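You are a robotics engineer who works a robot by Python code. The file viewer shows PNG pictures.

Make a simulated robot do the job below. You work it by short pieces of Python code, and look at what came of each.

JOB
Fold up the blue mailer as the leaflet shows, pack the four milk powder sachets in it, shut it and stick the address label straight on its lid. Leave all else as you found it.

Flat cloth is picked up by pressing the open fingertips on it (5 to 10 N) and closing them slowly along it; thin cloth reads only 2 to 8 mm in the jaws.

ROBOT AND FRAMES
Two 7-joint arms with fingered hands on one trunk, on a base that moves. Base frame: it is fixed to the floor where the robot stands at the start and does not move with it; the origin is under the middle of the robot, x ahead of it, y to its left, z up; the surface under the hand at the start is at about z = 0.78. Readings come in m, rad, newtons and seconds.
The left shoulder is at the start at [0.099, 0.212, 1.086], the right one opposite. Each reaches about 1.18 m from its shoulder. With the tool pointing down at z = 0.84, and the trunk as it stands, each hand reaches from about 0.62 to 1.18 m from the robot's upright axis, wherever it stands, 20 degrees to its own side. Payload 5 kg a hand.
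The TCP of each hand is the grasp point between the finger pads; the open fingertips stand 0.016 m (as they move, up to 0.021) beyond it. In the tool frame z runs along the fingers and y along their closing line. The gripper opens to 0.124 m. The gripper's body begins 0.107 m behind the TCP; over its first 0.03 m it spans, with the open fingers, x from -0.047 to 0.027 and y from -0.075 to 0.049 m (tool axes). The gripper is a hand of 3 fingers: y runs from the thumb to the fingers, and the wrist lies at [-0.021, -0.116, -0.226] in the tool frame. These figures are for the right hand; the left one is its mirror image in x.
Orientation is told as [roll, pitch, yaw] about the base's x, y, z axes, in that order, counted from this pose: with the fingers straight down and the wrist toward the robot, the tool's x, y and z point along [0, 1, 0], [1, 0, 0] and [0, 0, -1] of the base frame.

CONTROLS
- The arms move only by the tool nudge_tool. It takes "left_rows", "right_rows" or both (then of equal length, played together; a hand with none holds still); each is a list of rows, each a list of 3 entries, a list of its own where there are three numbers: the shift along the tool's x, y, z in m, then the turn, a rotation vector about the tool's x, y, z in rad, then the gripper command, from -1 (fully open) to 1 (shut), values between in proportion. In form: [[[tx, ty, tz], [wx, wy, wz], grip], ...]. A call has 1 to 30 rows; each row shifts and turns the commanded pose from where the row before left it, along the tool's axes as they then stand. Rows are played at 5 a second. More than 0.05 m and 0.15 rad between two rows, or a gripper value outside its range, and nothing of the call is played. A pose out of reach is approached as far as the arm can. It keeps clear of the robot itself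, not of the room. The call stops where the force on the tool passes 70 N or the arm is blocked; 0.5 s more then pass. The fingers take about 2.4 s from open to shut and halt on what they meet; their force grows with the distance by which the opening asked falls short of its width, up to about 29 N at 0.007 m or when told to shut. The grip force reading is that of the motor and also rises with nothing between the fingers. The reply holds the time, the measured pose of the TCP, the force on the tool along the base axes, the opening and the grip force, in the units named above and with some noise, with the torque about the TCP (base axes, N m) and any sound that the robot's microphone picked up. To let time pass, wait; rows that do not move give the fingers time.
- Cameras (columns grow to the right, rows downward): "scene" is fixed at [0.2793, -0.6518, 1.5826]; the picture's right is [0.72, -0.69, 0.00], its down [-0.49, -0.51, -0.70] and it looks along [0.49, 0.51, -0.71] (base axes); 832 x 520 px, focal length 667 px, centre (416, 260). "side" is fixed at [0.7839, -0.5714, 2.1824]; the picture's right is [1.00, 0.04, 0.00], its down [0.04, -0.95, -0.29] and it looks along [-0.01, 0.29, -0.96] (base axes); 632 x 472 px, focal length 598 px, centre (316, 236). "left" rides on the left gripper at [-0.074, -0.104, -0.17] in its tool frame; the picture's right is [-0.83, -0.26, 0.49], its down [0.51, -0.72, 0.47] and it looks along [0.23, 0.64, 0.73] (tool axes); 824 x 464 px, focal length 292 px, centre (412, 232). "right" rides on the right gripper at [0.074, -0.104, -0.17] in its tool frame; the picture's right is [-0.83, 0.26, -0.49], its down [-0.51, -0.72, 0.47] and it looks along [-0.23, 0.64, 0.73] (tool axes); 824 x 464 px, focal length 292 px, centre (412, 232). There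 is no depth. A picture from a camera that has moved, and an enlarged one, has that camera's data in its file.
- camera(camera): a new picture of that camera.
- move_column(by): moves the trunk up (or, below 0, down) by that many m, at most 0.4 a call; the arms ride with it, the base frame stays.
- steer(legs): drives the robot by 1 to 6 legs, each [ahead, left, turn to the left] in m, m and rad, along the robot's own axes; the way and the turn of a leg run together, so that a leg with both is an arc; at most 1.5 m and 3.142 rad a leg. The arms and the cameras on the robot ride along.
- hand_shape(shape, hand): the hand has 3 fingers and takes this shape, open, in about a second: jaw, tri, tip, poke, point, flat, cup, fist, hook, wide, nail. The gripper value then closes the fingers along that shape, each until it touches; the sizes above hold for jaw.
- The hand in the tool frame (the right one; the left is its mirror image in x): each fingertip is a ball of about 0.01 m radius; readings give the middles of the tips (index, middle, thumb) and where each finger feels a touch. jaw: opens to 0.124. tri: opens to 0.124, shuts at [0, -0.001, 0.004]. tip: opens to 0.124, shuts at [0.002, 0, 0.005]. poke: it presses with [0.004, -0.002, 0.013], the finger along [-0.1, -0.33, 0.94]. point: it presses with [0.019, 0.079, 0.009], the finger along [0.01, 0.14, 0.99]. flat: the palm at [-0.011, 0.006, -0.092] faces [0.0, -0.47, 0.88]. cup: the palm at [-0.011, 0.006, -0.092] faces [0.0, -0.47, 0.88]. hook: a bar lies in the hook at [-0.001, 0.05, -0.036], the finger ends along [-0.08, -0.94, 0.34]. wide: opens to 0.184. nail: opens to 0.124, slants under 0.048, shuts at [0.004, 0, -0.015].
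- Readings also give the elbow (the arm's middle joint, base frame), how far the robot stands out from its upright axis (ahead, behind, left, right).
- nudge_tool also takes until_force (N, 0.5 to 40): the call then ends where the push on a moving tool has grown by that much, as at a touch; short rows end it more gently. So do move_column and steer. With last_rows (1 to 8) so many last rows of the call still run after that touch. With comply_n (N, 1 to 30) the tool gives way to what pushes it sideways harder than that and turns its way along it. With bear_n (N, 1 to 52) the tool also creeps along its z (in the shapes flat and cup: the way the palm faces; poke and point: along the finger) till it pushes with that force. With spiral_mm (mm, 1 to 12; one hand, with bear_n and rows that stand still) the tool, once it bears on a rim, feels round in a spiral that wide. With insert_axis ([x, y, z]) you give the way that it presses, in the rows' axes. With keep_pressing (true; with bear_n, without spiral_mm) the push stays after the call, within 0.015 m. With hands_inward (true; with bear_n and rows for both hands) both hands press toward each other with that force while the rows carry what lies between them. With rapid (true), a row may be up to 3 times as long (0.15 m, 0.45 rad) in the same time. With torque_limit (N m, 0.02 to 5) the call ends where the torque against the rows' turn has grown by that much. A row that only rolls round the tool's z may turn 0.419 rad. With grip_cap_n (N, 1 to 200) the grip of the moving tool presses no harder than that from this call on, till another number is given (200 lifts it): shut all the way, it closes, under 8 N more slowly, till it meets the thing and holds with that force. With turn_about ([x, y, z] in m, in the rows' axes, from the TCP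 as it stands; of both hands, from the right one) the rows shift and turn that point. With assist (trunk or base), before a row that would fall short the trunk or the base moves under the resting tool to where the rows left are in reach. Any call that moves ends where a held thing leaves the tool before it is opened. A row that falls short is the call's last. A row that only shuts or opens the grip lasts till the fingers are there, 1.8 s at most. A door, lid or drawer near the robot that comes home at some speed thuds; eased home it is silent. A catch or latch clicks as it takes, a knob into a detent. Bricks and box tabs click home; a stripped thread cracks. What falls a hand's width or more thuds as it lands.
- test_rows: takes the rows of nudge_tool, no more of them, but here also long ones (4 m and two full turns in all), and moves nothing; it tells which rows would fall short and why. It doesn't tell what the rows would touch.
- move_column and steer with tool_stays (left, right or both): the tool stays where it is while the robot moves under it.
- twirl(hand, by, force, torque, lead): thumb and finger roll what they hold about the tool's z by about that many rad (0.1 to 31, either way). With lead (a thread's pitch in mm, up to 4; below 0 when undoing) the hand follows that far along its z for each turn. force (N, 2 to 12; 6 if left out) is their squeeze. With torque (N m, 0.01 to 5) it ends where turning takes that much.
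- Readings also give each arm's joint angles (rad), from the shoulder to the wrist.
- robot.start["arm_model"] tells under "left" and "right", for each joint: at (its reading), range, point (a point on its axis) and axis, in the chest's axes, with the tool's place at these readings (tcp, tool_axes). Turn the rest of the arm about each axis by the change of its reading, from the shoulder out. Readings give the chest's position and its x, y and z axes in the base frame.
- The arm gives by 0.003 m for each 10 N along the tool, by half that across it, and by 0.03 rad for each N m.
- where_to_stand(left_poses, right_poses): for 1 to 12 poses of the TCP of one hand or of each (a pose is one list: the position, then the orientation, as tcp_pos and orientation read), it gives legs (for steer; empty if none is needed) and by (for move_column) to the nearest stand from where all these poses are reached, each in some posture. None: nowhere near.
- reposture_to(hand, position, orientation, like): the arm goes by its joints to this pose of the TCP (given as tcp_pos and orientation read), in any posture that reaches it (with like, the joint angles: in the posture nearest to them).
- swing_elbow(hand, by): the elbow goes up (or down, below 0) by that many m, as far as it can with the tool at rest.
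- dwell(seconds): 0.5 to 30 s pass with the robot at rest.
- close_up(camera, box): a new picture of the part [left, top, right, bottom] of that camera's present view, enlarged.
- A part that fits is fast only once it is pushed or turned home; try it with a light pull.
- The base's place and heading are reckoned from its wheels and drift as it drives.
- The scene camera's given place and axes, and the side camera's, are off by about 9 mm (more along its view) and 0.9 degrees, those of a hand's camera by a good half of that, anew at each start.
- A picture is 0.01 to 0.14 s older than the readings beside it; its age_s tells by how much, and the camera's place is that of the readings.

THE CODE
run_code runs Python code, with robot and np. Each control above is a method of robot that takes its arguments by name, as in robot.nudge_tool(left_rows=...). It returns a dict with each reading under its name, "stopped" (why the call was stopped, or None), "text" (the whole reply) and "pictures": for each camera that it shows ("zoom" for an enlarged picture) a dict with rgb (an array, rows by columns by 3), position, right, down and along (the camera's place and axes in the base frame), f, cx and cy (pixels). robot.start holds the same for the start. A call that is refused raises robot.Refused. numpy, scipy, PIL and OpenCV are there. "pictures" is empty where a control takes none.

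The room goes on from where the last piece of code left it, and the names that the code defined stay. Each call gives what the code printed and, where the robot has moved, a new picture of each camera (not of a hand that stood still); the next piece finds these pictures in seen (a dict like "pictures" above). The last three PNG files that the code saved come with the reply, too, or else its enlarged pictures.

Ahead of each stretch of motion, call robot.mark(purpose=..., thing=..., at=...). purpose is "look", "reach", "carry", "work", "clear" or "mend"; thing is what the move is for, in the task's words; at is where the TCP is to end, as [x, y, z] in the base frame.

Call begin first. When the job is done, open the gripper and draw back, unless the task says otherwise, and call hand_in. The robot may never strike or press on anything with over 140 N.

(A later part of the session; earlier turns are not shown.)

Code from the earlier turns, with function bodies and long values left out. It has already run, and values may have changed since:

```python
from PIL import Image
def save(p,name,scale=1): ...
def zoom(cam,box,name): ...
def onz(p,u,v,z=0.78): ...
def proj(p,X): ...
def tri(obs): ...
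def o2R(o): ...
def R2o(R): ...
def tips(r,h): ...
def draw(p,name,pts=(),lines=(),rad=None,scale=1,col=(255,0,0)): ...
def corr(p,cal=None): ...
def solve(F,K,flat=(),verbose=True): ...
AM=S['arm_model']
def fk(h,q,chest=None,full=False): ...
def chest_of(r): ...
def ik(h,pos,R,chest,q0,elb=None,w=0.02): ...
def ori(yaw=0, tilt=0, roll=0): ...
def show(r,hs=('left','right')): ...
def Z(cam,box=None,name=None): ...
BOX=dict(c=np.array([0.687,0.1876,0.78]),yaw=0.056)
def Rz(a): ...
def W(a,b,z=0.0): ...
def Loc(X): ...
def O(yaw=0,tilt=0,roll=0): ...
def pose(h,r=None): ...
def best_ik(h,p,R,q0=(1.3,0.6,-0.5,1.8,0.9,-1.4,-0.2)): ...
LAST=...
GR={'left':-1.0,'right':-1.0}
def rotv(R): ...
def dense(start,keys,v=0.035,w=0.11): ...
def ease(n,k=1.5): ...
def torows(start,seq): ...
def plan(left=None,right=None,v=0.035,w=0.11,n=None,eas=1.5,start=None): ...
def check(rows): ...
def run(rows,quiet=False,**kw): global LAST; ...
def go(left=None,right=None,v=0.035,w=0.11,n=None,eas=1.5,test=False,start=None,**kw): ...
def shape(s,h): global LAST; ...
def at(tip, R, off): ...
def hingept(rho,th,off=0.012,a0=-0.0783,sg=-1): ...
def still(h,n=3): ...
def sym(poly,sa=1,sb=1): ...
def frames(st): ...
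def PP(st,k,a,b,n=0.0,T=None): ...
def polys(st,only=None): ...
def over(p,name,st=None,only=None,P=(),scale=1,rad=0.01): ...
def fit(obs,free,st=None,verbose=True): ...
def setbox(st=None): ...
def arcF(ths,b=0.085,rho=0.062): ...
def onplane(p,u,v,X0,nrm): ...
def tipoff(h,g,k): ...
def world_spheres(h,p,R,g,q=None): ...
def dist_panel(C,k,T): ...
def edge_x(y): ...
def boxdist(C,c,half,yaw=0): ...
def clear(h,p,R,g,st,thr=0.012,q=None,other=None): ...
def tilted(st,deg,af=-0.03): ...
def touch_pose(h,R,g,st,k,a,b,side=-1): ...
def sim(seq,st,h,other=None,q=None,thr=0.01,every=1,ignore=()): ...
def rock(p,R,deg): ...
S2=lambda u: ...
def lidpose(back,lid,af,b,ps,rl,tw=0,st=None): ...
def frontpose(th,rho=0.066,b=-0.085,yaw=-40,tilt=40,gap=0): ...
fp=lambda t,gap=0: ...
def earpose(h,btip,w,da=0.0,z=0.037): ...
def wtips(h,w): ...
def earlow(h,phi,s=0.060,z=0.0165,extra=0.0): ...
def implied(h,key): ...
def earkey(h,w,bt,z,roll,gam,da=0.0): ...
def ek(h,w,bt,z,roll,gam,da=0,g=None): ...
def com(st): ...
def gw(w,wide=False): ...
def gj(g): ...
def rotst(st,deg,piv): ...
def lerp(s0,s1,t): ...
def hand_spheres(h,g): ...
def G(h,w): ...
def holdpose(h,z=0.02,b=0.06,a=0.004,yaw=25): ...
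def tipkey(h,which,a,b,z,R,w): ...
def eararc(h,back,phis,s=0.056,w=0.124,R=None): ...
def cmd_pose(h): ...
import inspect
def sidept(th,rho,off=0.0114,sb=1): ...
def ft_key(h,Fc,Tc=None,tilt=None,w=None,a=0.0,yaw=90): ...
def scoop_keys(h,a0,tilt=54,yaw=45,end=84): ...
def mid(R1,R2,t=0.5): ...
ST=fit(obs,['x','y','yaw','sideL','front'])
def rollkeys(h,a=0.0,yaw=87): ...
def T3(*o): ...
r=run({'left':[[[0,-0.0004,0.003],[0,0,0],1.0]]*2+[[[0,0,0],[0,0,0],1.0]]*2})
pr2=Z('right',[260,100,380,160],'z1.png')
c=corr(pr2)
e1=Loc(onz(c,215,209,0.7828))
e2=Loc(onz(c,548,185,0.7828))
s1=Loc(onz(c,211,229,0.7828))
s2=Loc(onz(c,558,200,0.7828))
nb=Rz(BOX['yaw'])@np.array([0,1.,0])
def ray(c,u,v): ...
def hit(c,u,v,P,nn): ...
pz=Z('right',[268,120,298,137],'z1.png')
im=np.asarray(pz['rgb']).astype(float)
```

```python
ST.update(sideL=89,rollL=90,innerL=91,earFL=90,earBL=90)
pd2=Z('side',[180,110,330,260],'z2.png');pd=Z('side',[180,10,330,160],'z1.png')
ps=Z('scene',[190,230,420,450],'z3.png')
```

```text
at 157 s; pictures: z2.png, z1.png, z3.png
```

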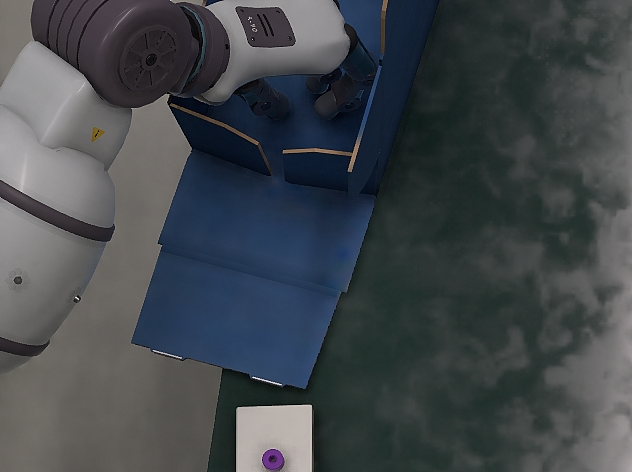

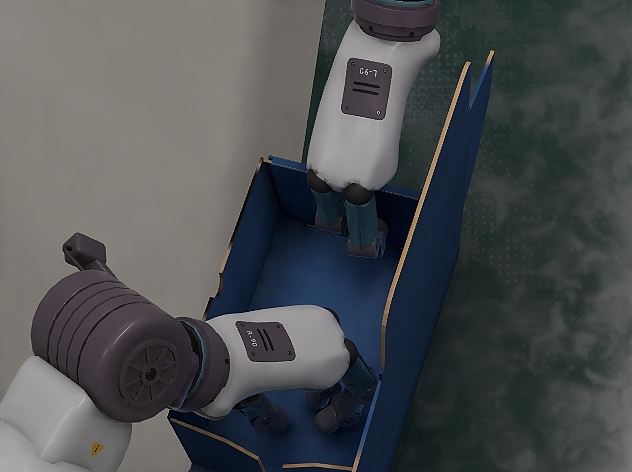

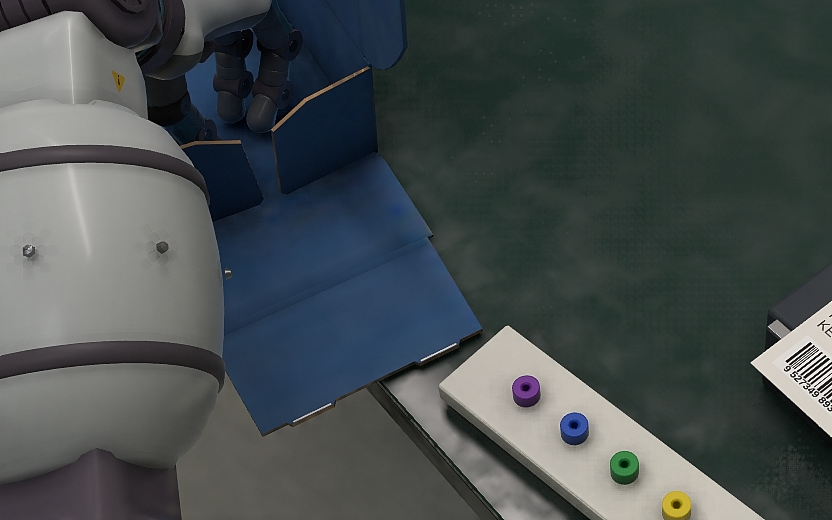

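```python
obs=[(pd2,131,344,'innerR',(-0.071,-0.2875,0)),(pd2,306,389,'innerR',(0.071,-0.2875,0)),(pd2,158,244,'sideR',(-0.078,-0.203,0)),(pd2,347,292,'sideR',(0.078,-0.203,0)),
(pd,261,158,'front',(-0.158,0.118,0)),(pd,169,411,'front',(-0.158,-0.118,0)),(ps,262,435,'innerR',(-0.071,-0.2875,0)),(ps,482,330,'innerR',(0.071,-0.2875,0)),(ps,433,237,'sideR',(0.078,-0.203,0)),
(pd,469,62,'tuck',(0.378,0.1,0)),(pd,493,51,'wingL',(0.2756,0.1815,0)),(ps,371,67,'earBR',(0.1535,-0.118,0))]
ST=fit(obs,['x','y','yaw','sideR','front','back','lid']);setbox()
for b in(-0.12,-0.2,-0.25,-0.29,-0.4,-0.5):
    from scipy.optimize import brentq
    print(b,round(brentq(lambda a:W(a,b)[0]-edge_x(W(a,b)[1]),-0.3,0.3),4))
def sweepkeys(h,a0=-0.042):
    f=lambda Fc,t,a,yaw=87: ft_key(h,Fc,tilt=t,w=0.06,a=a,yaw=yaw)
    return [f((0.308,-0.018),58,a0,78),f((0.277,-0.016),58,a0,78),f((0.268,0.03),54,a0,80),f((0.25,0.075),46,a0+0.004,83),f((0.222,0.108),40,-0.02,86)]
KW=sweepkeys('right')
p0,R0r=pose('right')
Rm=mid(R0r,KW[0][1],0.35)
K0=[(p0+[0,0,0.05],R0r,G('right',0.02)),(W(0.0,-0.075,0.115),mid(R0r,KW[0][1],0.08),G('right',0.035)),(W(-0.02,-0.2,0.125),mid(R0r,KW[0][1],0.4),G('right',0.06)),(W(-0.055,-0.335,0.03),mid(R0r,KW[0][1],0.88),G('right',0.06)),KW[0]]
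rows0,seq0=plan(None,K0,v=0.035,start={'right':(*cmd_pose('right'),GR['right'])})
print(len(rows0['right']))
q=sim(seq0,ST,'right',thr=0.02)
KRr=rollkeys('right')
rows1,seq1=plan(None,KW[1:]+KRr[:4],v=0.016,start={'right':KW[0]})
q=sim(seq1,ST,'right',q=q,thr=0.02,ignore=('sideR','rollR','innerR'))
check(rows0)
```

```text
{'x': 0.6035, 'y': 0.143, 'yaw': -12.6, 'sideR': 0.0, 'front': 86.1, 'back': 86.1, 'lid': 0.3}
res mm [1.5 0.  1.1 0.6 0.4 4.9 0.8 0.6 1.5 2.2 0.2 2.2]
-0.12 -0.0259
-0.2 -0.0123
-0.25 -0.0037
-0.29 0.0031
-0.4 0.0219
-0.5 0.0389
16
right 0 [0.585 0.087 0.801]  {'midT-base': 3, 'idxT-base': 4, 'thbT-base': 5, 'midT-table': 6, 'idxT-table': 6, 'thbT-table': 7, 'mid-base': 17, 'idx-base': 20, 'mid-table': 20}
right 14 [ 0.48  -0.17   0.747]  {'idxT-innerR': 7, 'midT-innerR': 12, 'idx-innerR': 20}
right 15 [ 0.482 -0.169  0.731]  {'idxT-innerR': 14, 'midT-innerR': 15, 'mid-innerR': 16, 'idx-innerR': 17}
right end q [ 0.34  1.22 -0.61  1.63  0.09  1.08  0.7 ] elbow [ 0.07 -0.48  1.04]
right 3 [ 0.49  -0.135  0.748]  {'midT-table': 20}
right 20 [0.572 0.026 0.893]  {'thbT-earFR': 19}
right 21 [0.575 0.038 0.887]  {'thbT-earFR': 8, 'thbT-earBR': 14}
right 22 [0.576 0.045 0.88 ]  {'thbT-earFR': 1, 'thbT-earBR': 11}
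right 23 [0.577 0.05  0.871]  {'thbT-earFR': -3, 'thbT-earBR': 9, 'thb-earFR': 17}
right 24 [0.577 0.051 0.867]  {'thbT-earFR': -4, 'thbT-earBR': 9, 'thb-earFR': 14}
right end q [ 1.29  1.14 -1.14  2.09 -1.29  0.57  2.34] elbow [ 0.25 -0.46  1.08]
16 rows: every row is in reach
right fingertips at the last pose, as now bent (base frame): [[0.479, -0.153, 0.746], [0.5, -0.163, 0.746], [0.477, -0.175, 0.715]]
at 157 s; pictures: scene, side
```

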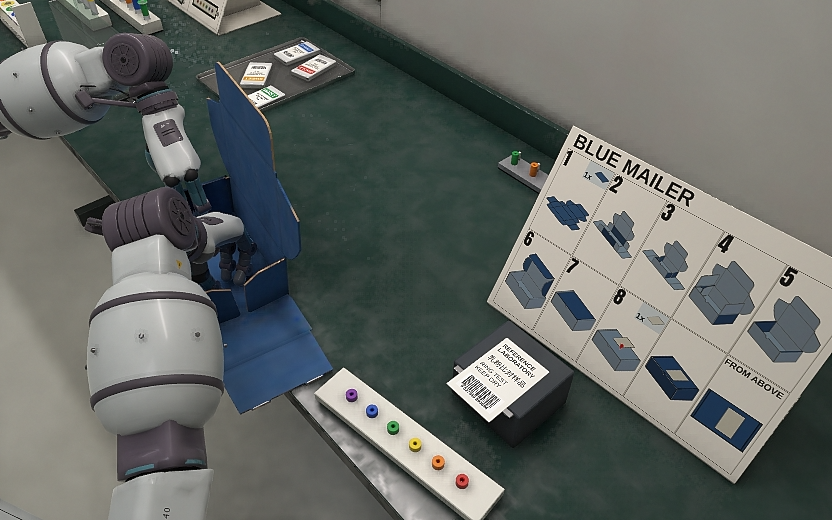

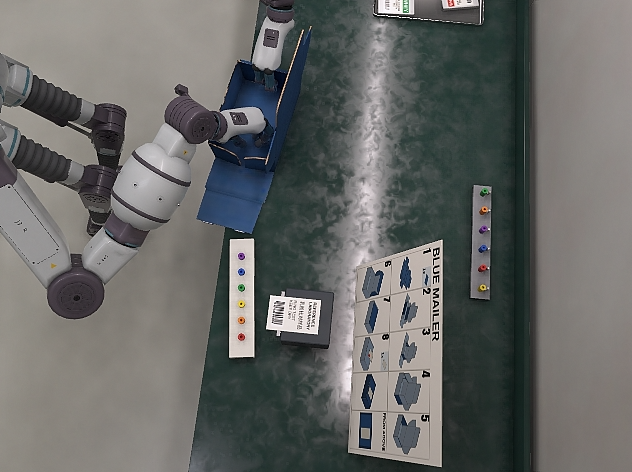

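```python
allK=K0+KW[1:]+KRr
rowsAll=torows((*cmd_pose('right'),GR['right']),allK)
rr=robot.test_rows(right_rows=rowsAll);print(len(rowsAll),rr['text']);print([k for k in rr])
# joint path of my own model
rowsA,seqA=plan(None,allK,v=0.02,start={'right':(*cmd_pose('right'),GR['right'])})
q=np.array(LAST['right_joint angles'])
for i,(p,R,g) in enumerate(seqA['right']):
    q,e,er,P=ik('right',p,R,chest_of(LAST),q)
    if i%3==0: print(i,np.round(Loc(p),3),np.round(q,2),np.round(P[3],2),round(e,4))
print(AM['right']['range'])
```

```text
16 every row is in reach
right fingertips at the last pose, as now bent (base frame): [[0.571, 0.052, 0.807], [0.593, 0.046, 0.807], [0.568, 0.014, 0.808]]
['stopped', 'text', 'every row is in reach', 'right fingertips at the last pose, as now bent (base frame)', 'pictures']
0 [-0.006 -0.059  0.015] [ 0.87  0.68 -0.73  2.23  0.47 -1.39  0.58] [ 0.24 -0.32  0.88] 0.0
3 [-0.006 -0.059  0.069] [ 0.95  0.67 -0.7   2.28  0.54 -1.5   0.6 ] [ 0.27 -0.32  0.9 ] 0.0
6 [ 0.001 -0.081  0.117] [ 0.93  0.76 -0.59  2.34  0.67 -1.39  0.54] [ 0.25 -0.36  0.92] 0.0
9 [-0.007 -0.137  0.123] [ 0.71  0.98 -0.41  2.39  0.81 -1.02  0.41] [ 0.16 -0.43  0.97] 0.0
12 [-0.02  -0.201  0.125] [ 0.35  1.29 -0.2   2.37  1.03 -0.49  0.24] [ 0.09 -0.5   1.09] 0.0
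15 [-0.035 -0.261  0.108] [ 0.17  1.73 -0.38  2.26  1.01  0.3   0.27] [ 0.12 -0.52  1.28] 0.0
18 [-0.05  -0.316  0.068] [ 0.02  1.72 -0.42  2.07  0.73  0.71  0.39] [ 0.12 -0.52  1.27] 0.0
21 [-0.055 -0.335  0.022] [ 0.1   1.44 -0.42  1.86  0.3   0.89  0.63] [ 0.07 -0.51  1.15] 0.0
24 [-0.051 -0.332 -0.045] [ 0.28  1.22 -0.54  1.65  0.07  1.05  0.72] [ 0.06 -0.48  1.05] 0.0
27 [-0.05  -0.297 -0.036] [ 0.33  1.2  -0.56  1.71  0.03  0.98  0.75] [ 0.07 -0.48  1.04] 0.0
30 [-0.048 -0.286  0.029] [ 0.36  1.36 -0.55  1.88  0.02  0.84  0.86] [ 0.09 -0.51  1.11] 0.0
33 [-0.032 -0.261  0.078] [ 0.54  1.42 -0.59  1.97 -0.21  0.73  1.17] [ 0.11 -0.51  1.14] 0.0
36 [-0.005 -0.222  0.111] [ 0.79  1.35 -0.68  2.   -0.51  0.69  1.53] [ 0.13 -0.5   1.12] 0.0
39 [-0.005 -0.163  0.118] [ 0.87  1.25 -0.74  2.03 -0.61  0.62  1.64] [ 0.16 -0.49  1.08] 0.0
42 [-0.005 -0.108  0.106] [ 1.04  1.17 -0.91  2.06 -0.85  0.54  1.87] [ 0.2  -0.47  1.06] 0.0
45 [-0.005 -0.096  0.079] [ 1.31  1.11 -1.14  2.09 -1.44  0.66  2.49] [ 0.26 -0.46  1.08] 0.0
48 [-0.005 -0.101  0.045] [ 1.42  1.02 -1.23  2.08 -1.73  0.91  2.77] [ 0.3  -0.43  1.08] 0.0
[[-1.15192, 2.96706], [-0.40143, 2.56563], [-2.56563, 2.56563], [0.03491, 2.51327], [-2.86234, 2.86234], [-2.00713, 2.00713], [-3.00197, 3.00197]]
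at 157 s; pictures: scene, side
```

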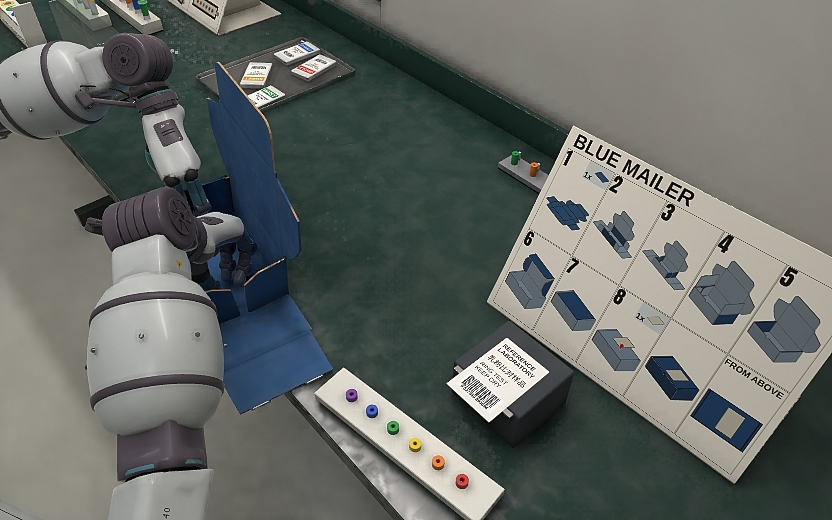

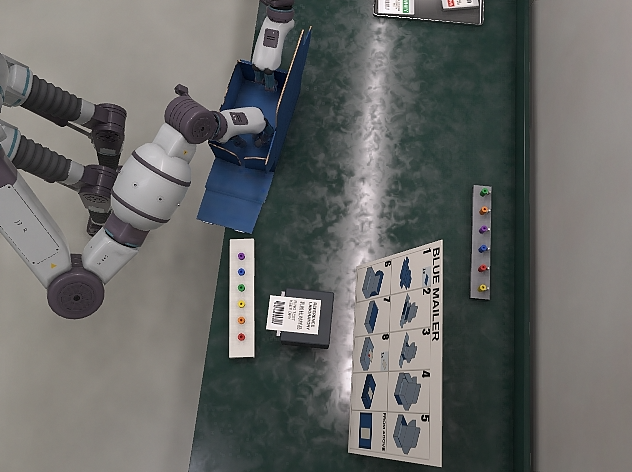

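```python
def jpath(h,keys,start=None,q=None,v=0.02,every=3):
    rows,seq=plan(*((keys,None) if h=='left' else (None,keys)),v=v,start={h:start or (*cmd_pose(h),GR[h])})
    q=np.array(LAST[h+'_joint angles']) if q is None else q;mx=0
    for i,(p,R,g) in enumerate(seq[h]):
        q2,e,er,P=ik(h,p,R,chest_of(LAST),q);mx=max(mx,abs(q2-q).max());q=q2
        if i%every==0 or i==len(seq[h])-1: print(i,np.round(Loc(p),3),np.round(q,2),np.round(P[3],2),round(e,4),round(er,3))
    print('max step',round(mx,2));return q
def sweepkeys(h,a0=-0.04,yaw=88,t0=52):
    f=lambda Fc,t,a: ft_key(h,Fc,tilt=t,w=0.06,a=a,yaw=yaw)
    return [f((0.308,-0.018),t0,a0),f((0.277,-0.016),t0,a0),f((0.268,0.03),t0-2,a0),f((0.25,0.075),45,a0+0.004),f((0.222,0.108),40,-0.02)]
KW=sweepkeys('right')
gq=G('right',0.06)
K0=[(p0+[0,0,0.05],O(42,0),G('right',0.02)),(W(0.0,-0.075,0.115),O(62,0),G('right',0.035)),(W(-0.015,-0.2,0.125),O(90,8),gq),(W(-0.045,-0.335,0.03),O(92,40),gq),KW[0]]
q=jpath('right',K0+KW[1:]+KRr)
```

```text
0 [-0.006 -0.059  0.015] [ 0.88  0.68 -0.73  2.23  0.48 -1.39  0.57] [ 0.24 -0.33  0.88] 0.0 0.0
3 [-0.006 -0.059  0.07 ] [ 0.97  0.7  -0.7   2.27  0.63 -1.45  0.5 ] [ 0.27 -0.33  0.91] 0.0 0.0
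6 [-0.    -0.074  0.114] [ 1.06  0.77 -0.65  2.23  0.96 -1.38  0.17] [ 0.29 -0.36  0.95] 0.0 0.0
9 [-0.003 -0.121  0.122] [ 0.99  0.9  -0.56  2.21  1.25 -1.25 -0.17] [ 0.25 -0.41  0.97] 0.0 0.0
12 [-0.013 -0.189  0.125] [ 0.86  1.04 -0.42  2.16  1.58 -1.19 -0.59] [ 0.19 -0.45  1.01] 0.0 0.0
15 [-0.025 -0.249  0.113] [ 0.54  1.13 -0.16  2.1   1.88 -1.09 -0.95] [ 0.12 -0.47  1.03] 0.0 0.0
18 [-0.038 -0.308  0.077] [ 0.25  1.03  0.12  1.98  2.09 -1.17 -1.28] [ 0.05 -0.45  0.99] 0.0 0.0
21 [-0.045 -0.335  0.031] [ 0.21  0.89  0.16  1.81  2.23 -1.31 -1.51] [ 0.02 -0.42  0.94] 0.0 0.0
24 [-0.045 -0.335 -0.038] [ 0.23  0.74  0.13  1.62  2.28 -1.38 -1.69] [ 0.02 -0.37  0.88] 0.0 0.0
27 [-0.044 -0.301 -0.039] [ 0.24  0.7   0.1   1.65  2.28 -1.34 -1.68] [ 0.02 -0.35  0.87] 0.0 0.0
30 [-0.044 -0.29   0.025] [ 0.22  0.77  0.14  1.82  2.25 -1.25 -1.54] [ 0.01 -0.38  0.9 ] 0.0 0.0
33 [-0.031 -0.263  0.076] [ 0.27  0.87  0.1   1.94  2.17 -1.14 -1.36] [ 0.04 -0.41  0.92] 0.0 0.0
36 [-0.005 -0.223  0.111] [ 0.42  0.92 -0.01  2.    2.06 -1.05 -1.17] [ 0.09 -0.42  0.94] 0.0 0.0
39 [-0.005 -0.164  0.118] [ 0.51  0.86 -0.12  2.03  1.99 -0.98 -1.1 ] [ 0.11 -0.4   0.92] 0.0 0.0
42 [-0.005 -0.108  0.107] [ 0.62  0.82 -0.27  2.05  1.83 -0.93 -0.98] [ 0.15 -0.39  0.91] 0.0 0.0
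45 [-0.005 -0.096  0.079] [ 0.82  0.84 -0.47  2.09  1.49 -1.06 -0.64] [ 0.21 -0.39  0.93] 0.0 0.0
48 [-0.005 -0.101  0.045] [ 0.96  0.8  -0.62  2.08  1.26 -1.28 -0.47] [ 0.26 -0.37  0.94] 0.0 0.0
50 [-0.004 -0.113  0.031] [ 0.94  0.82 -0.63  2.07  1.26 -1.27 -0.49] [ 0.25 -0.38  0.94] 0.0 0.0
max step 0.14
at 157 s; pictures: none, as the robot has not moved
```

```python
def sweepkeys(h,a0=-0.04,yaw=88,t0=52):
    f=lambda Fc,t,a: ft_key(h,Fc,tilt=t,w=0.06,a=a,yaw=yaw)
    return [f((0.312,-0.02),t0,a0),f((0.273,-0.015),t0,a0),f((0.26,0.028),t0-2,a0),f((0.243,0.07),45,a0+0.004),f((0.217,0.104),40,-0.02)]
KW=sweepkeys('right')
K0=[(p0+[0,0,0.05],O(42,0),G('right',0.025)),(W(0.0,-0.075,0.118),O(62,0),G('right',0.045)),(W(-0.015,-0.2,0.125),O(90,8),gq),(W(-0.045,-0.345,0.03),O(92,40),gq),KW[0]]
st0={'right':(*cmd_pose('right'),GR['right'])}
rows0,seq0=plan(None,K0,v=0.035,start=st0)
print(len(rows0['right']))
q=sim(seq0,ST,'right',thr=0.022)
rows1,seq1=plan(None,KW[1:]+KRr[:4],v=0.016,start={'right':KW[0]})
q=sim(seq1,ST,'right',q=q,thr=0.022,ignore=('sideR','rollR','innerR','earFR','earBR'))
print(robot.test_rows(right_rows=torows(st0['right'],K0+KW[1:]+KRr))['text'])
```

```text
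19
right 0 [0.585 0.087 0.803]  {'midT-base': 5, 'idxT-base': 5, 'thbT-base': 6, 'midT-table': 8, 'idxT-table': 8, 'thbT-table': 9, 'mid-base': 19, 'idx-base': 22, 'mid-table': 22}
right 16 [ 0.485 -0.183  0.777]  {'midT-innerR': 21, 'idxT-innerR': 22}
right 17 [ 0.486 -0.181  0.748]  {'midT-innerR': 14, 'idxT-innerR': 14, 'mid-innerR': 20}
right 18 [ 0.486 -0.178  0.732]  {'mid-innerR': 15, 'midT-innerR': 16, 'idxT-innerR': 20}
right end q [ 0.24  0.68  0.16  1.58  2.27 -1.44 -1.7 ] elbow [ 0.02 -0.35  0.86]
right 0 [ 0.488 -0.17   0.732]  {'mid-table': 22}
right 1 [ 0.492 -0.155  0.733]  {'wrist-table': 20, 'midT-table': 20, 'mid-table': 20}
right 2 [ 0.494 -0.142  0.736]  {'wrist-table': 17, 'midT-table': 18, 'mid-table': 18}
right 3 [ 0.496 -0.136  0.744]  {'wrist-table': 17, 'midT-table': 17, 'mid-table': 20}
right 4 [ 0.496 -0.132  0.761]  {'midT-table': 18}
right end q [ 0.74  0.81 -0.37  2.09  1.55 -1.05 -0.72] elbow [ 0.19 -0.38  0.91]
every row is in reach
right fingertips at the last pose, as now bent (base frame): [[0.57, 0.052, 0.807], [0.593, 0.046, 0.807], [0.568, 0.014, 0.808]]
at 157 s; pictures: scene, side
```

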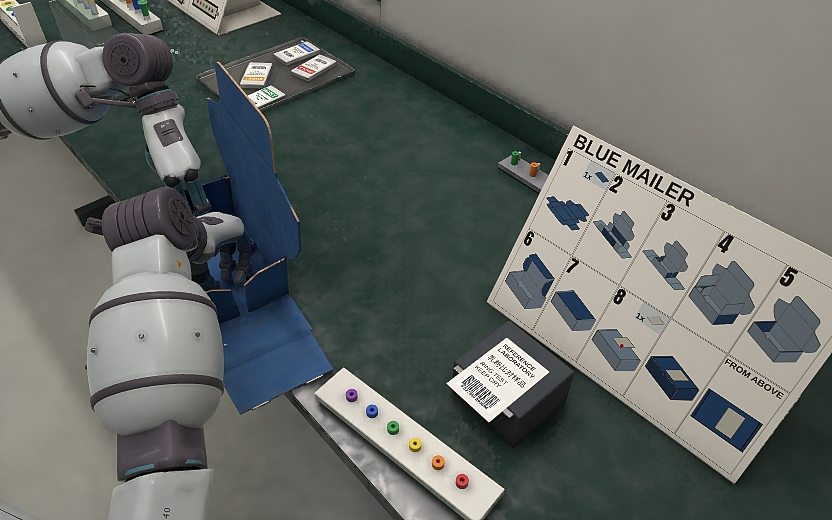

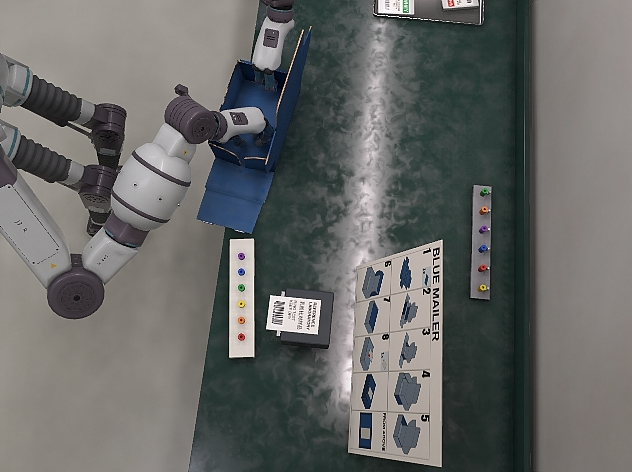

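```python
KW=sweepkeys('right',yaw=84)
K0[3]=(W(-0.045,-0.345,0.03),O(88,40),gq);K0[4]=KW[0]
rows0,seq0=plan(None,K0,v=0.035,start=st0)
q=sim(seq0,ST,'right',thr=0.018)
robot.mark(purpose='reach',thing='right side flap of the mailer',at=list(map(float,KW[0][0])))
r=run(rows0)
print(np.round([Loc(t) for t in tips(LAST,'right')],4), LAST['left_ft_force'])
pr=Z('right');over(pr,'z1.png',ST,P=list(tips(LAST,'right')),scale=1.4)
pd=Z('side',[170,110,330,270]);over(pd,'z2.png',ST,P=list(tips(LAST,'right')))
pd1=Z('side',[180,10,340,170]);over(pd1,'z3.png',ST)
```

```text
right 0 [0.585 0.087 0.803]  {'midT-base': 5, 'idxT-base': 5, 'thbT-base': 6, 'midT-table': 8, 'idxT-table': 8, 'thbT-table': 9}
right 17 [ 0.485 -0.18   0.748]  {'idxT-innerR': 14, 'midT-innerR': 15}
right 18 [ 0.485 -0.177  0.732]  {'mid-innerR': 16, 'midT-innerR': 17}
right end q [ 0.2   0.65  0.21  1.62  2.25 -1.39 -1.69] elbow [-0.   -0.34  0.86]
t 161.8 stopped None
right [0.4824, -0.1774, 0.7342] ori [ -0.5 -52.   71.6] F [0.4, -0.4, -1.0] w 0.0558 gf 0.0 q [0.162, 0.757, 0.124, 1.63, 2.379, -1.297, -1.77] elb [-0.0031, -0.3749, 0.8898]
left_touch [[-0.008, 0.0036, 0.0028], [0.0173, 0.0059, 0.0026], [-0.0006, -0.0053, 0.002]]
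["right joints allow a turn about the tool's z of: [4.887, -1.745]"]
[[-0.0546 -0.3108 -0.0176]
 [-0.0299 -0.313  -0.0169]
 [-0.0511 -0.3605 -0.0799]] [0.2, 1.5, 6.4]
at 162 s; pictures: scene, right, side, z1.png, z2.png, z3.png
```

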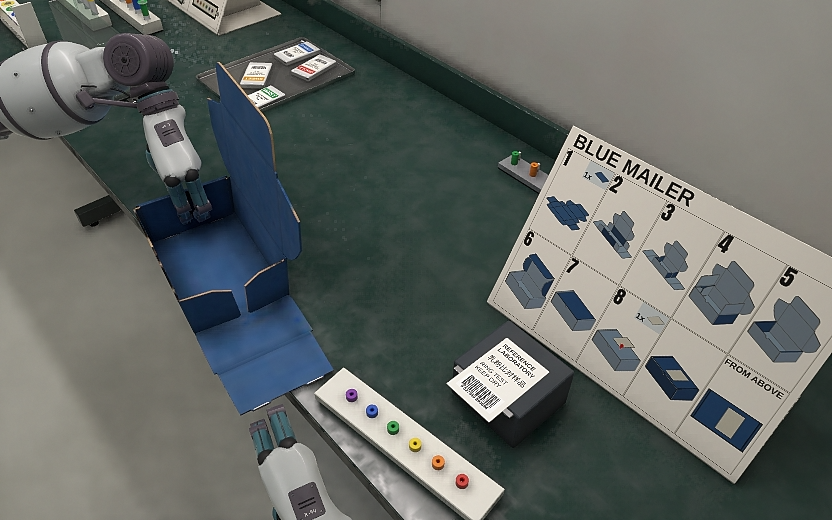

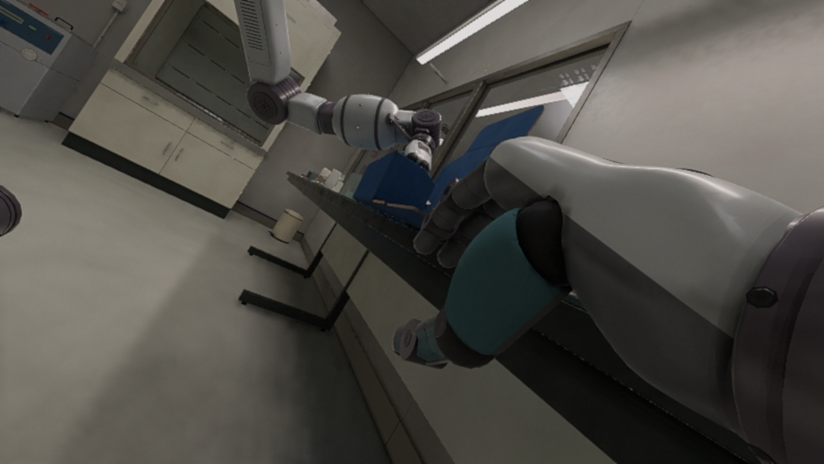

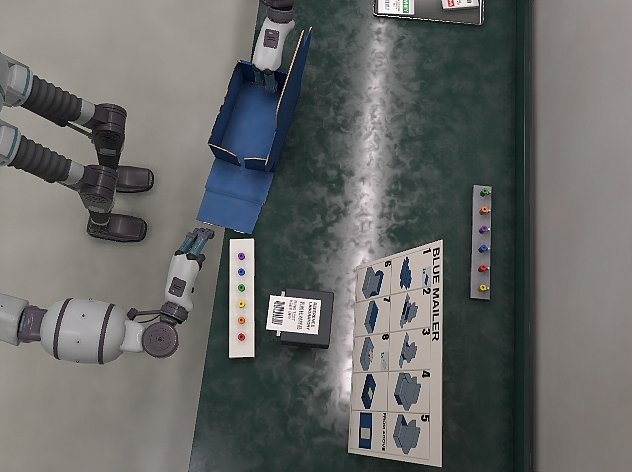

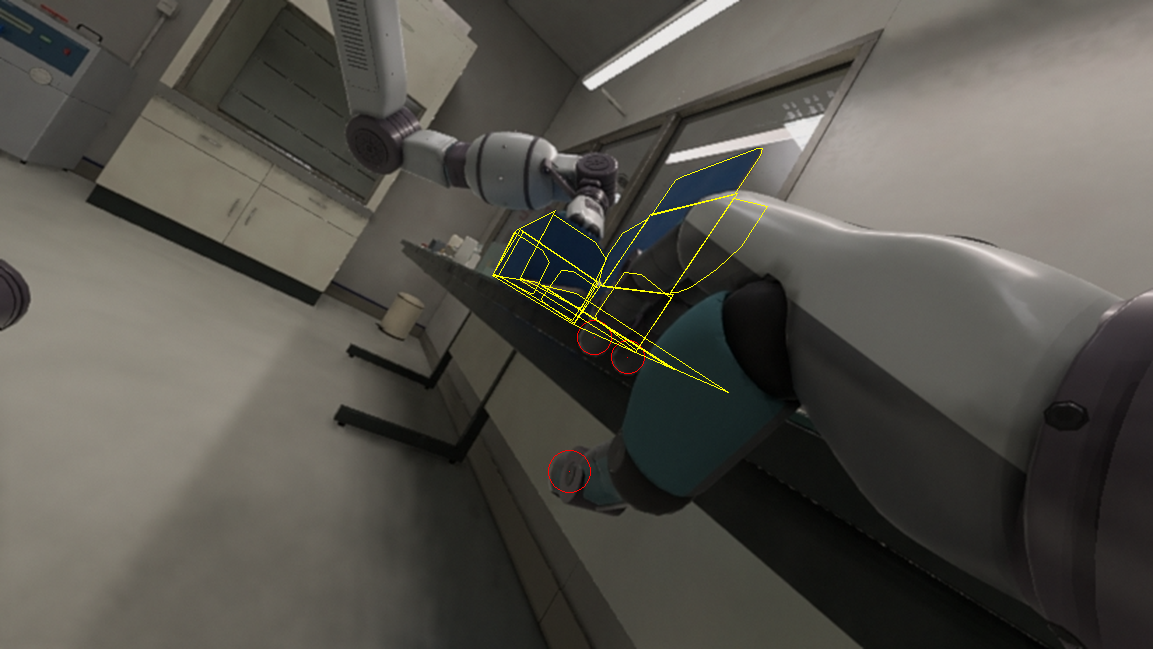

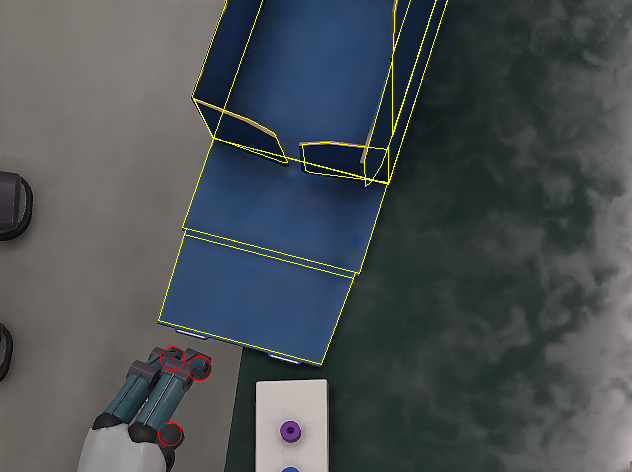

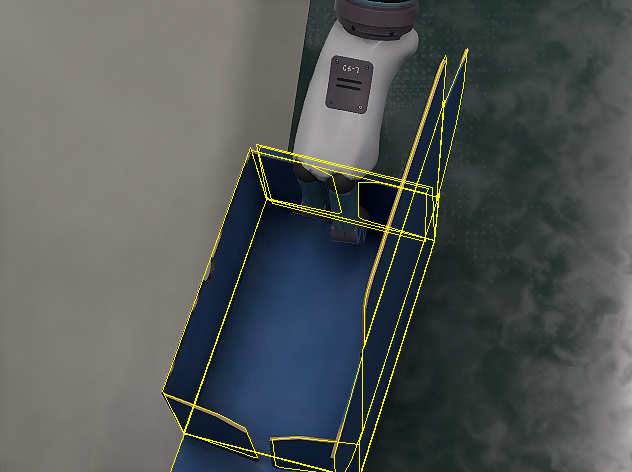

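```python
ps=Z('scene',[200,130,360,330]);save(ps,'z1.png');over(ps,'z2.png',ST)
pd=Z('side',[235,110,305,190]);over(pd,'z3.png',ST)
```

```text
at 162 s; pictures: z1.png, z2.png, z3.png
```

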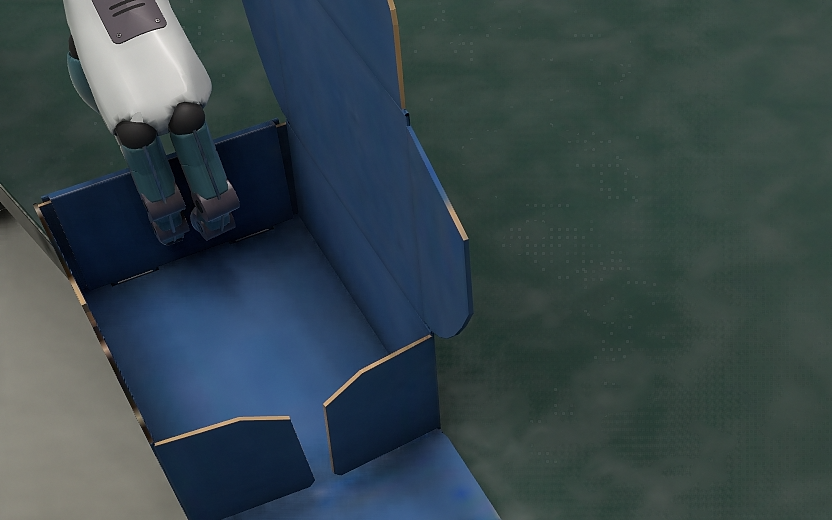

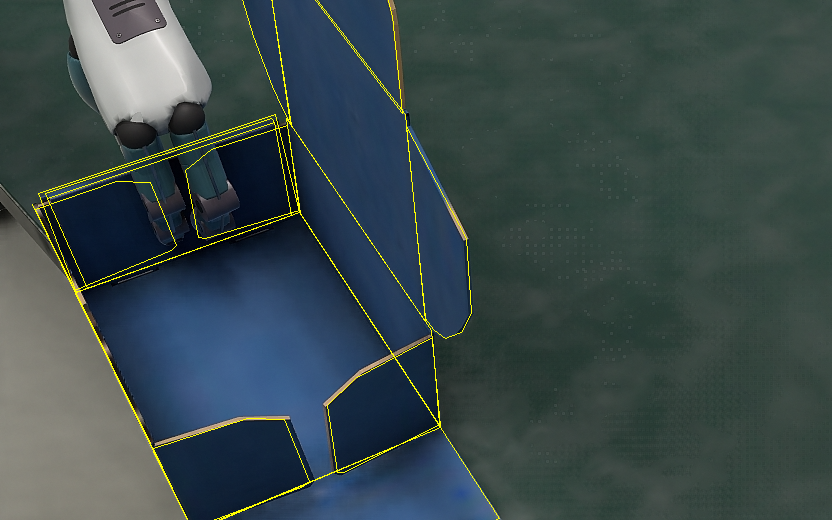

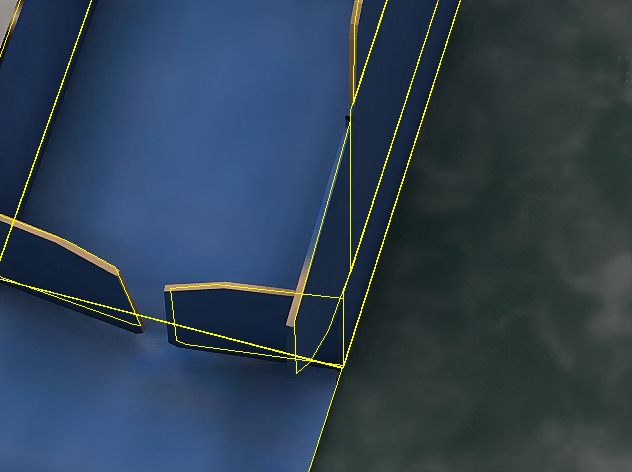

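```python
KRr=rollkeys('right')
robot.mark(purpose='work',thing='right side wall of the mailer (raise it)',at=list(map(float,KRr[0][0])))
P5=ft_key('right',(0.186,0.127),tilt=37,w=0.06,yaw=87,a=-0.004)
r=go(None,KW[1:]+[P5],v=0.016)
print(np.round([Loc(t) for t in tips(LAST,'right')],4), LAST['left_ft_force'])
s=dict(ST);s.update(sideR=58,rollR=10,innerR=10)
pr=Z('right');over(pr,'z1.png',s,P=list(tips(LAST,'right')),scale=1.4)
pd=Z('side',[170,70,350,250]);over(pd,'z2.png',s,P=list(tips(LAST,'right')))
ps=Z('scene',[130,160,390,420]);over(ps,'z3.png',s,P=list(tips(LAST,'right')))
```

```text
t 165.5 stopped None
right [0.5483, -0.0689, 0.8845] ori [  0.3 -36.6  74. ] F [-1.5, -0.3, 0.3] w 0.0595 gf 0.0 q [0.429, 1.018, -0.105, 2.009, 2.143, -0.942, -1.227] elb [0.0936, -0.4487, 0.9747]
left_touch [[-0.0084, 0.0023, 0.0027], [0.0163, 0.0032, 0.002], [0.0017, -0.0066, 0.002]]
right_touch [None, [-0.015, 0.0652, -0.0034], None]
["right joints allow a turn about the tool's z of: [0.698, -2.443]"]
[[-0.0147 -0.1844  0.1245]
 [ 0.0094 -0.1856  0.1235]
 [-0.0101 -0.2486  0.0774]] [0.0, 2.6, 8.9]
at 166 s; pictures: scene, right, side, z1.png, z2.png, z3.png
```

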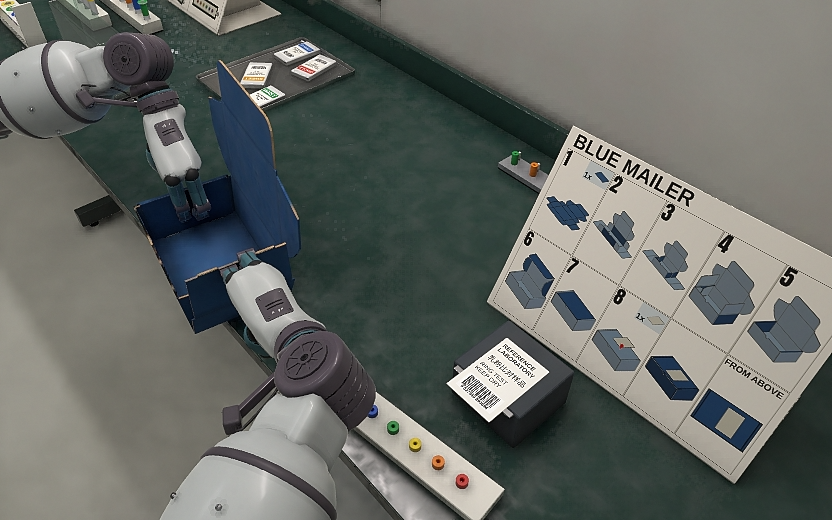

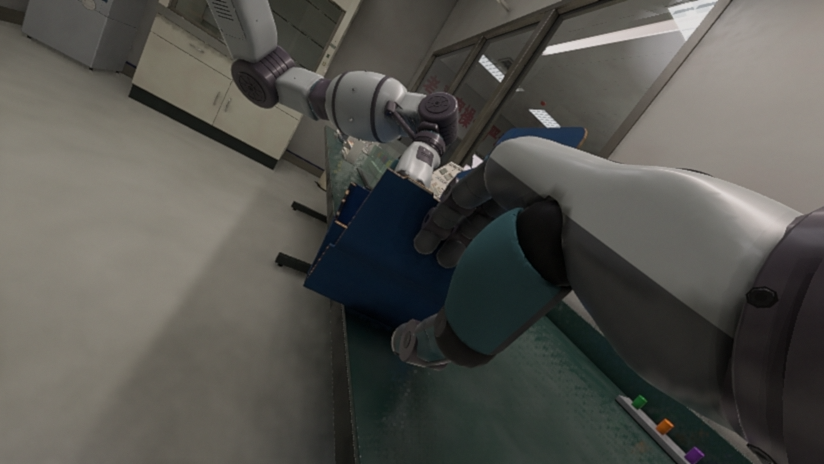

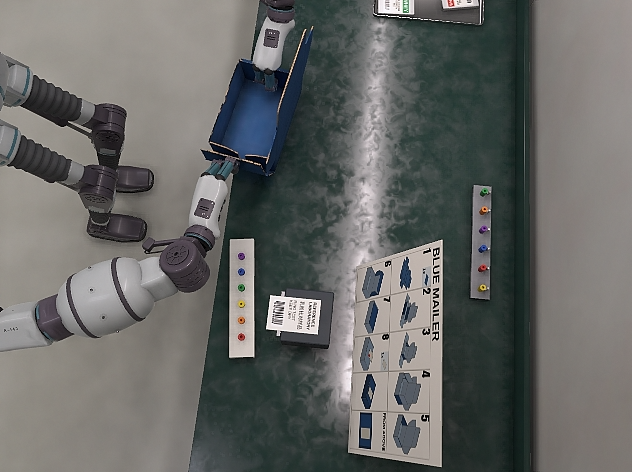

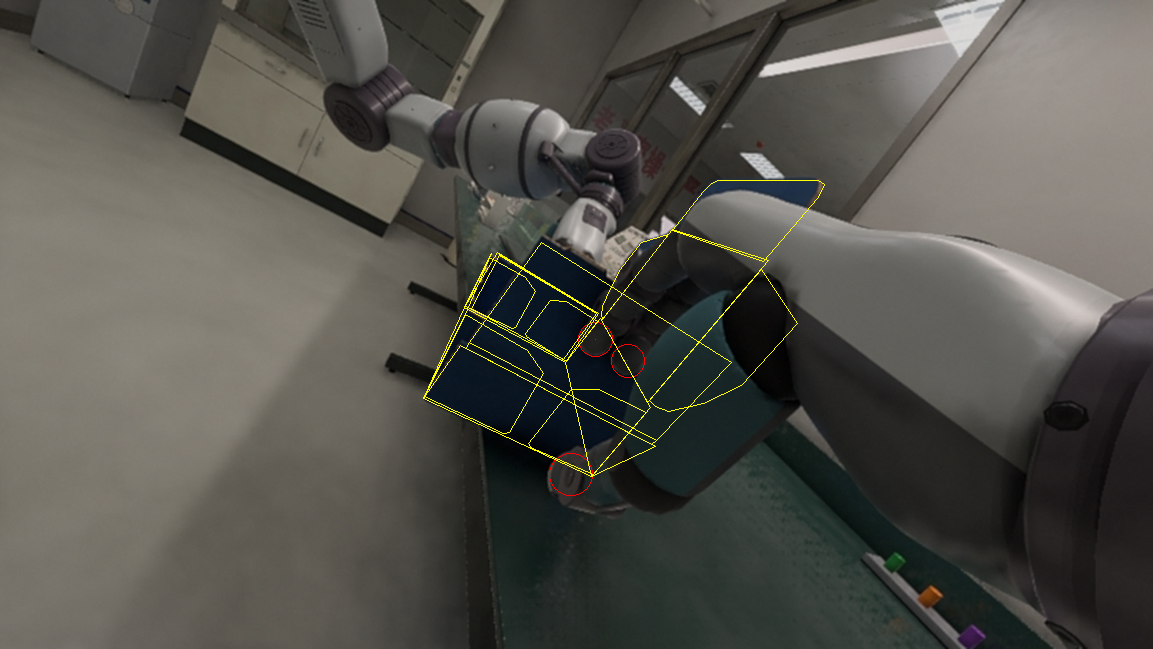

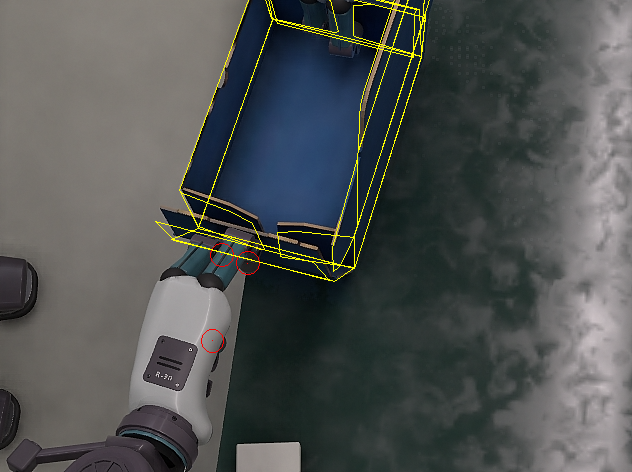

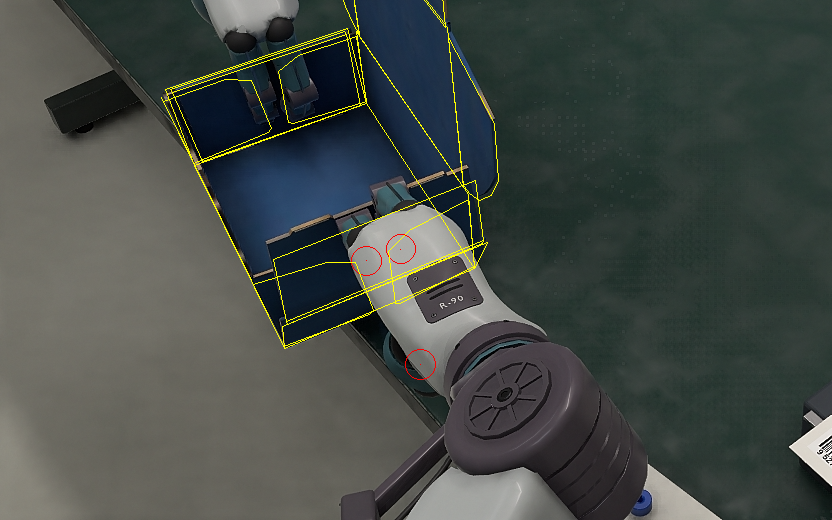

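```python
f=lambda *x,**k: ft_key('right',*x,a=0.0,yaw=87,**k)
KR1=[f((0.116,0.139),tilt=40,w=0.06),f((0.076,0.129),tilt=38,w=0.06),f((0.057,0.098),tilt=23,w=0.06),f((0.063,0.055),(0.131,0.052)),f((0.074,0.03),(0.131,0.03))]
rows,seq=plan(None,KR1,v=0.013,w=0.08)
q=sim(seq,S90:=dict(ST,sideR=90),'right',thr=0.015,ignore=('sideR','rollR','innerR','earFR','earBR'))
robot.mark(purpose='work',thing='right inner flap of the mailer (roll it over)',at=list(map(float,KR1[-1][0])))
r=run(rows)
print(np.round([Loc(t) for t in tips(LAST,'right')],4), LAST['left_ft_force'])
s=dict(ST);s.update(sideR=89,rollR=75,innerR=75)
pl=Z('left');over(pl,'z1.png',s,P=list(tips(LAST,'right')),scale=1.4)
pd=Z('side',[180,70,330,220]);over(pd,'z2.png',s,P=list(tips(LAST,'right')))
pr=Z('right');over(pr,'z3.png',s,P=list(tips(LAST,'right')),scale=1.4)
```

```text
right end q [ 1.02  0.85 -0.73  2.07  1.27 -1.21 -0.44] elbow [ 0.26 -0.39  0.96]
t 170.1 stopped None
right [0.5759, 0.0434, 0.8192] ori [ 0.1  0.  74.4] F [-2.2, -7.1, 6.9] w 0.0378 gf 13.7 q [1.049, 0.871, -0.764, 2.079, 1.288, -1.192, -0.429] elb [0.2662, -0.3926, 0.9668]
left_touch [[-0.0089, 0.002, 0.0023], [0.015, 0.0025, 0.001], [0.0004, -0.007, 0.0033]]
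right_touch [[0.0078, 0.0159, 0.0073], [-0.0156, 0.0181, 0.009], [0.0012, -0.0178, 0.0035]]
["right joints allow a turn about the tool's z of: [1.745, -3.142]"]
[[-0.0122 -0.0793  0.0353]
 [ 0.0121 -0.0778  0.0353]
 [-0.0072 -0.1302  0.0366]] [2.1, 2.2, 6.7]
at 170 s; pictures: scene, right, side, z1.png, z2.png, z3.png
```

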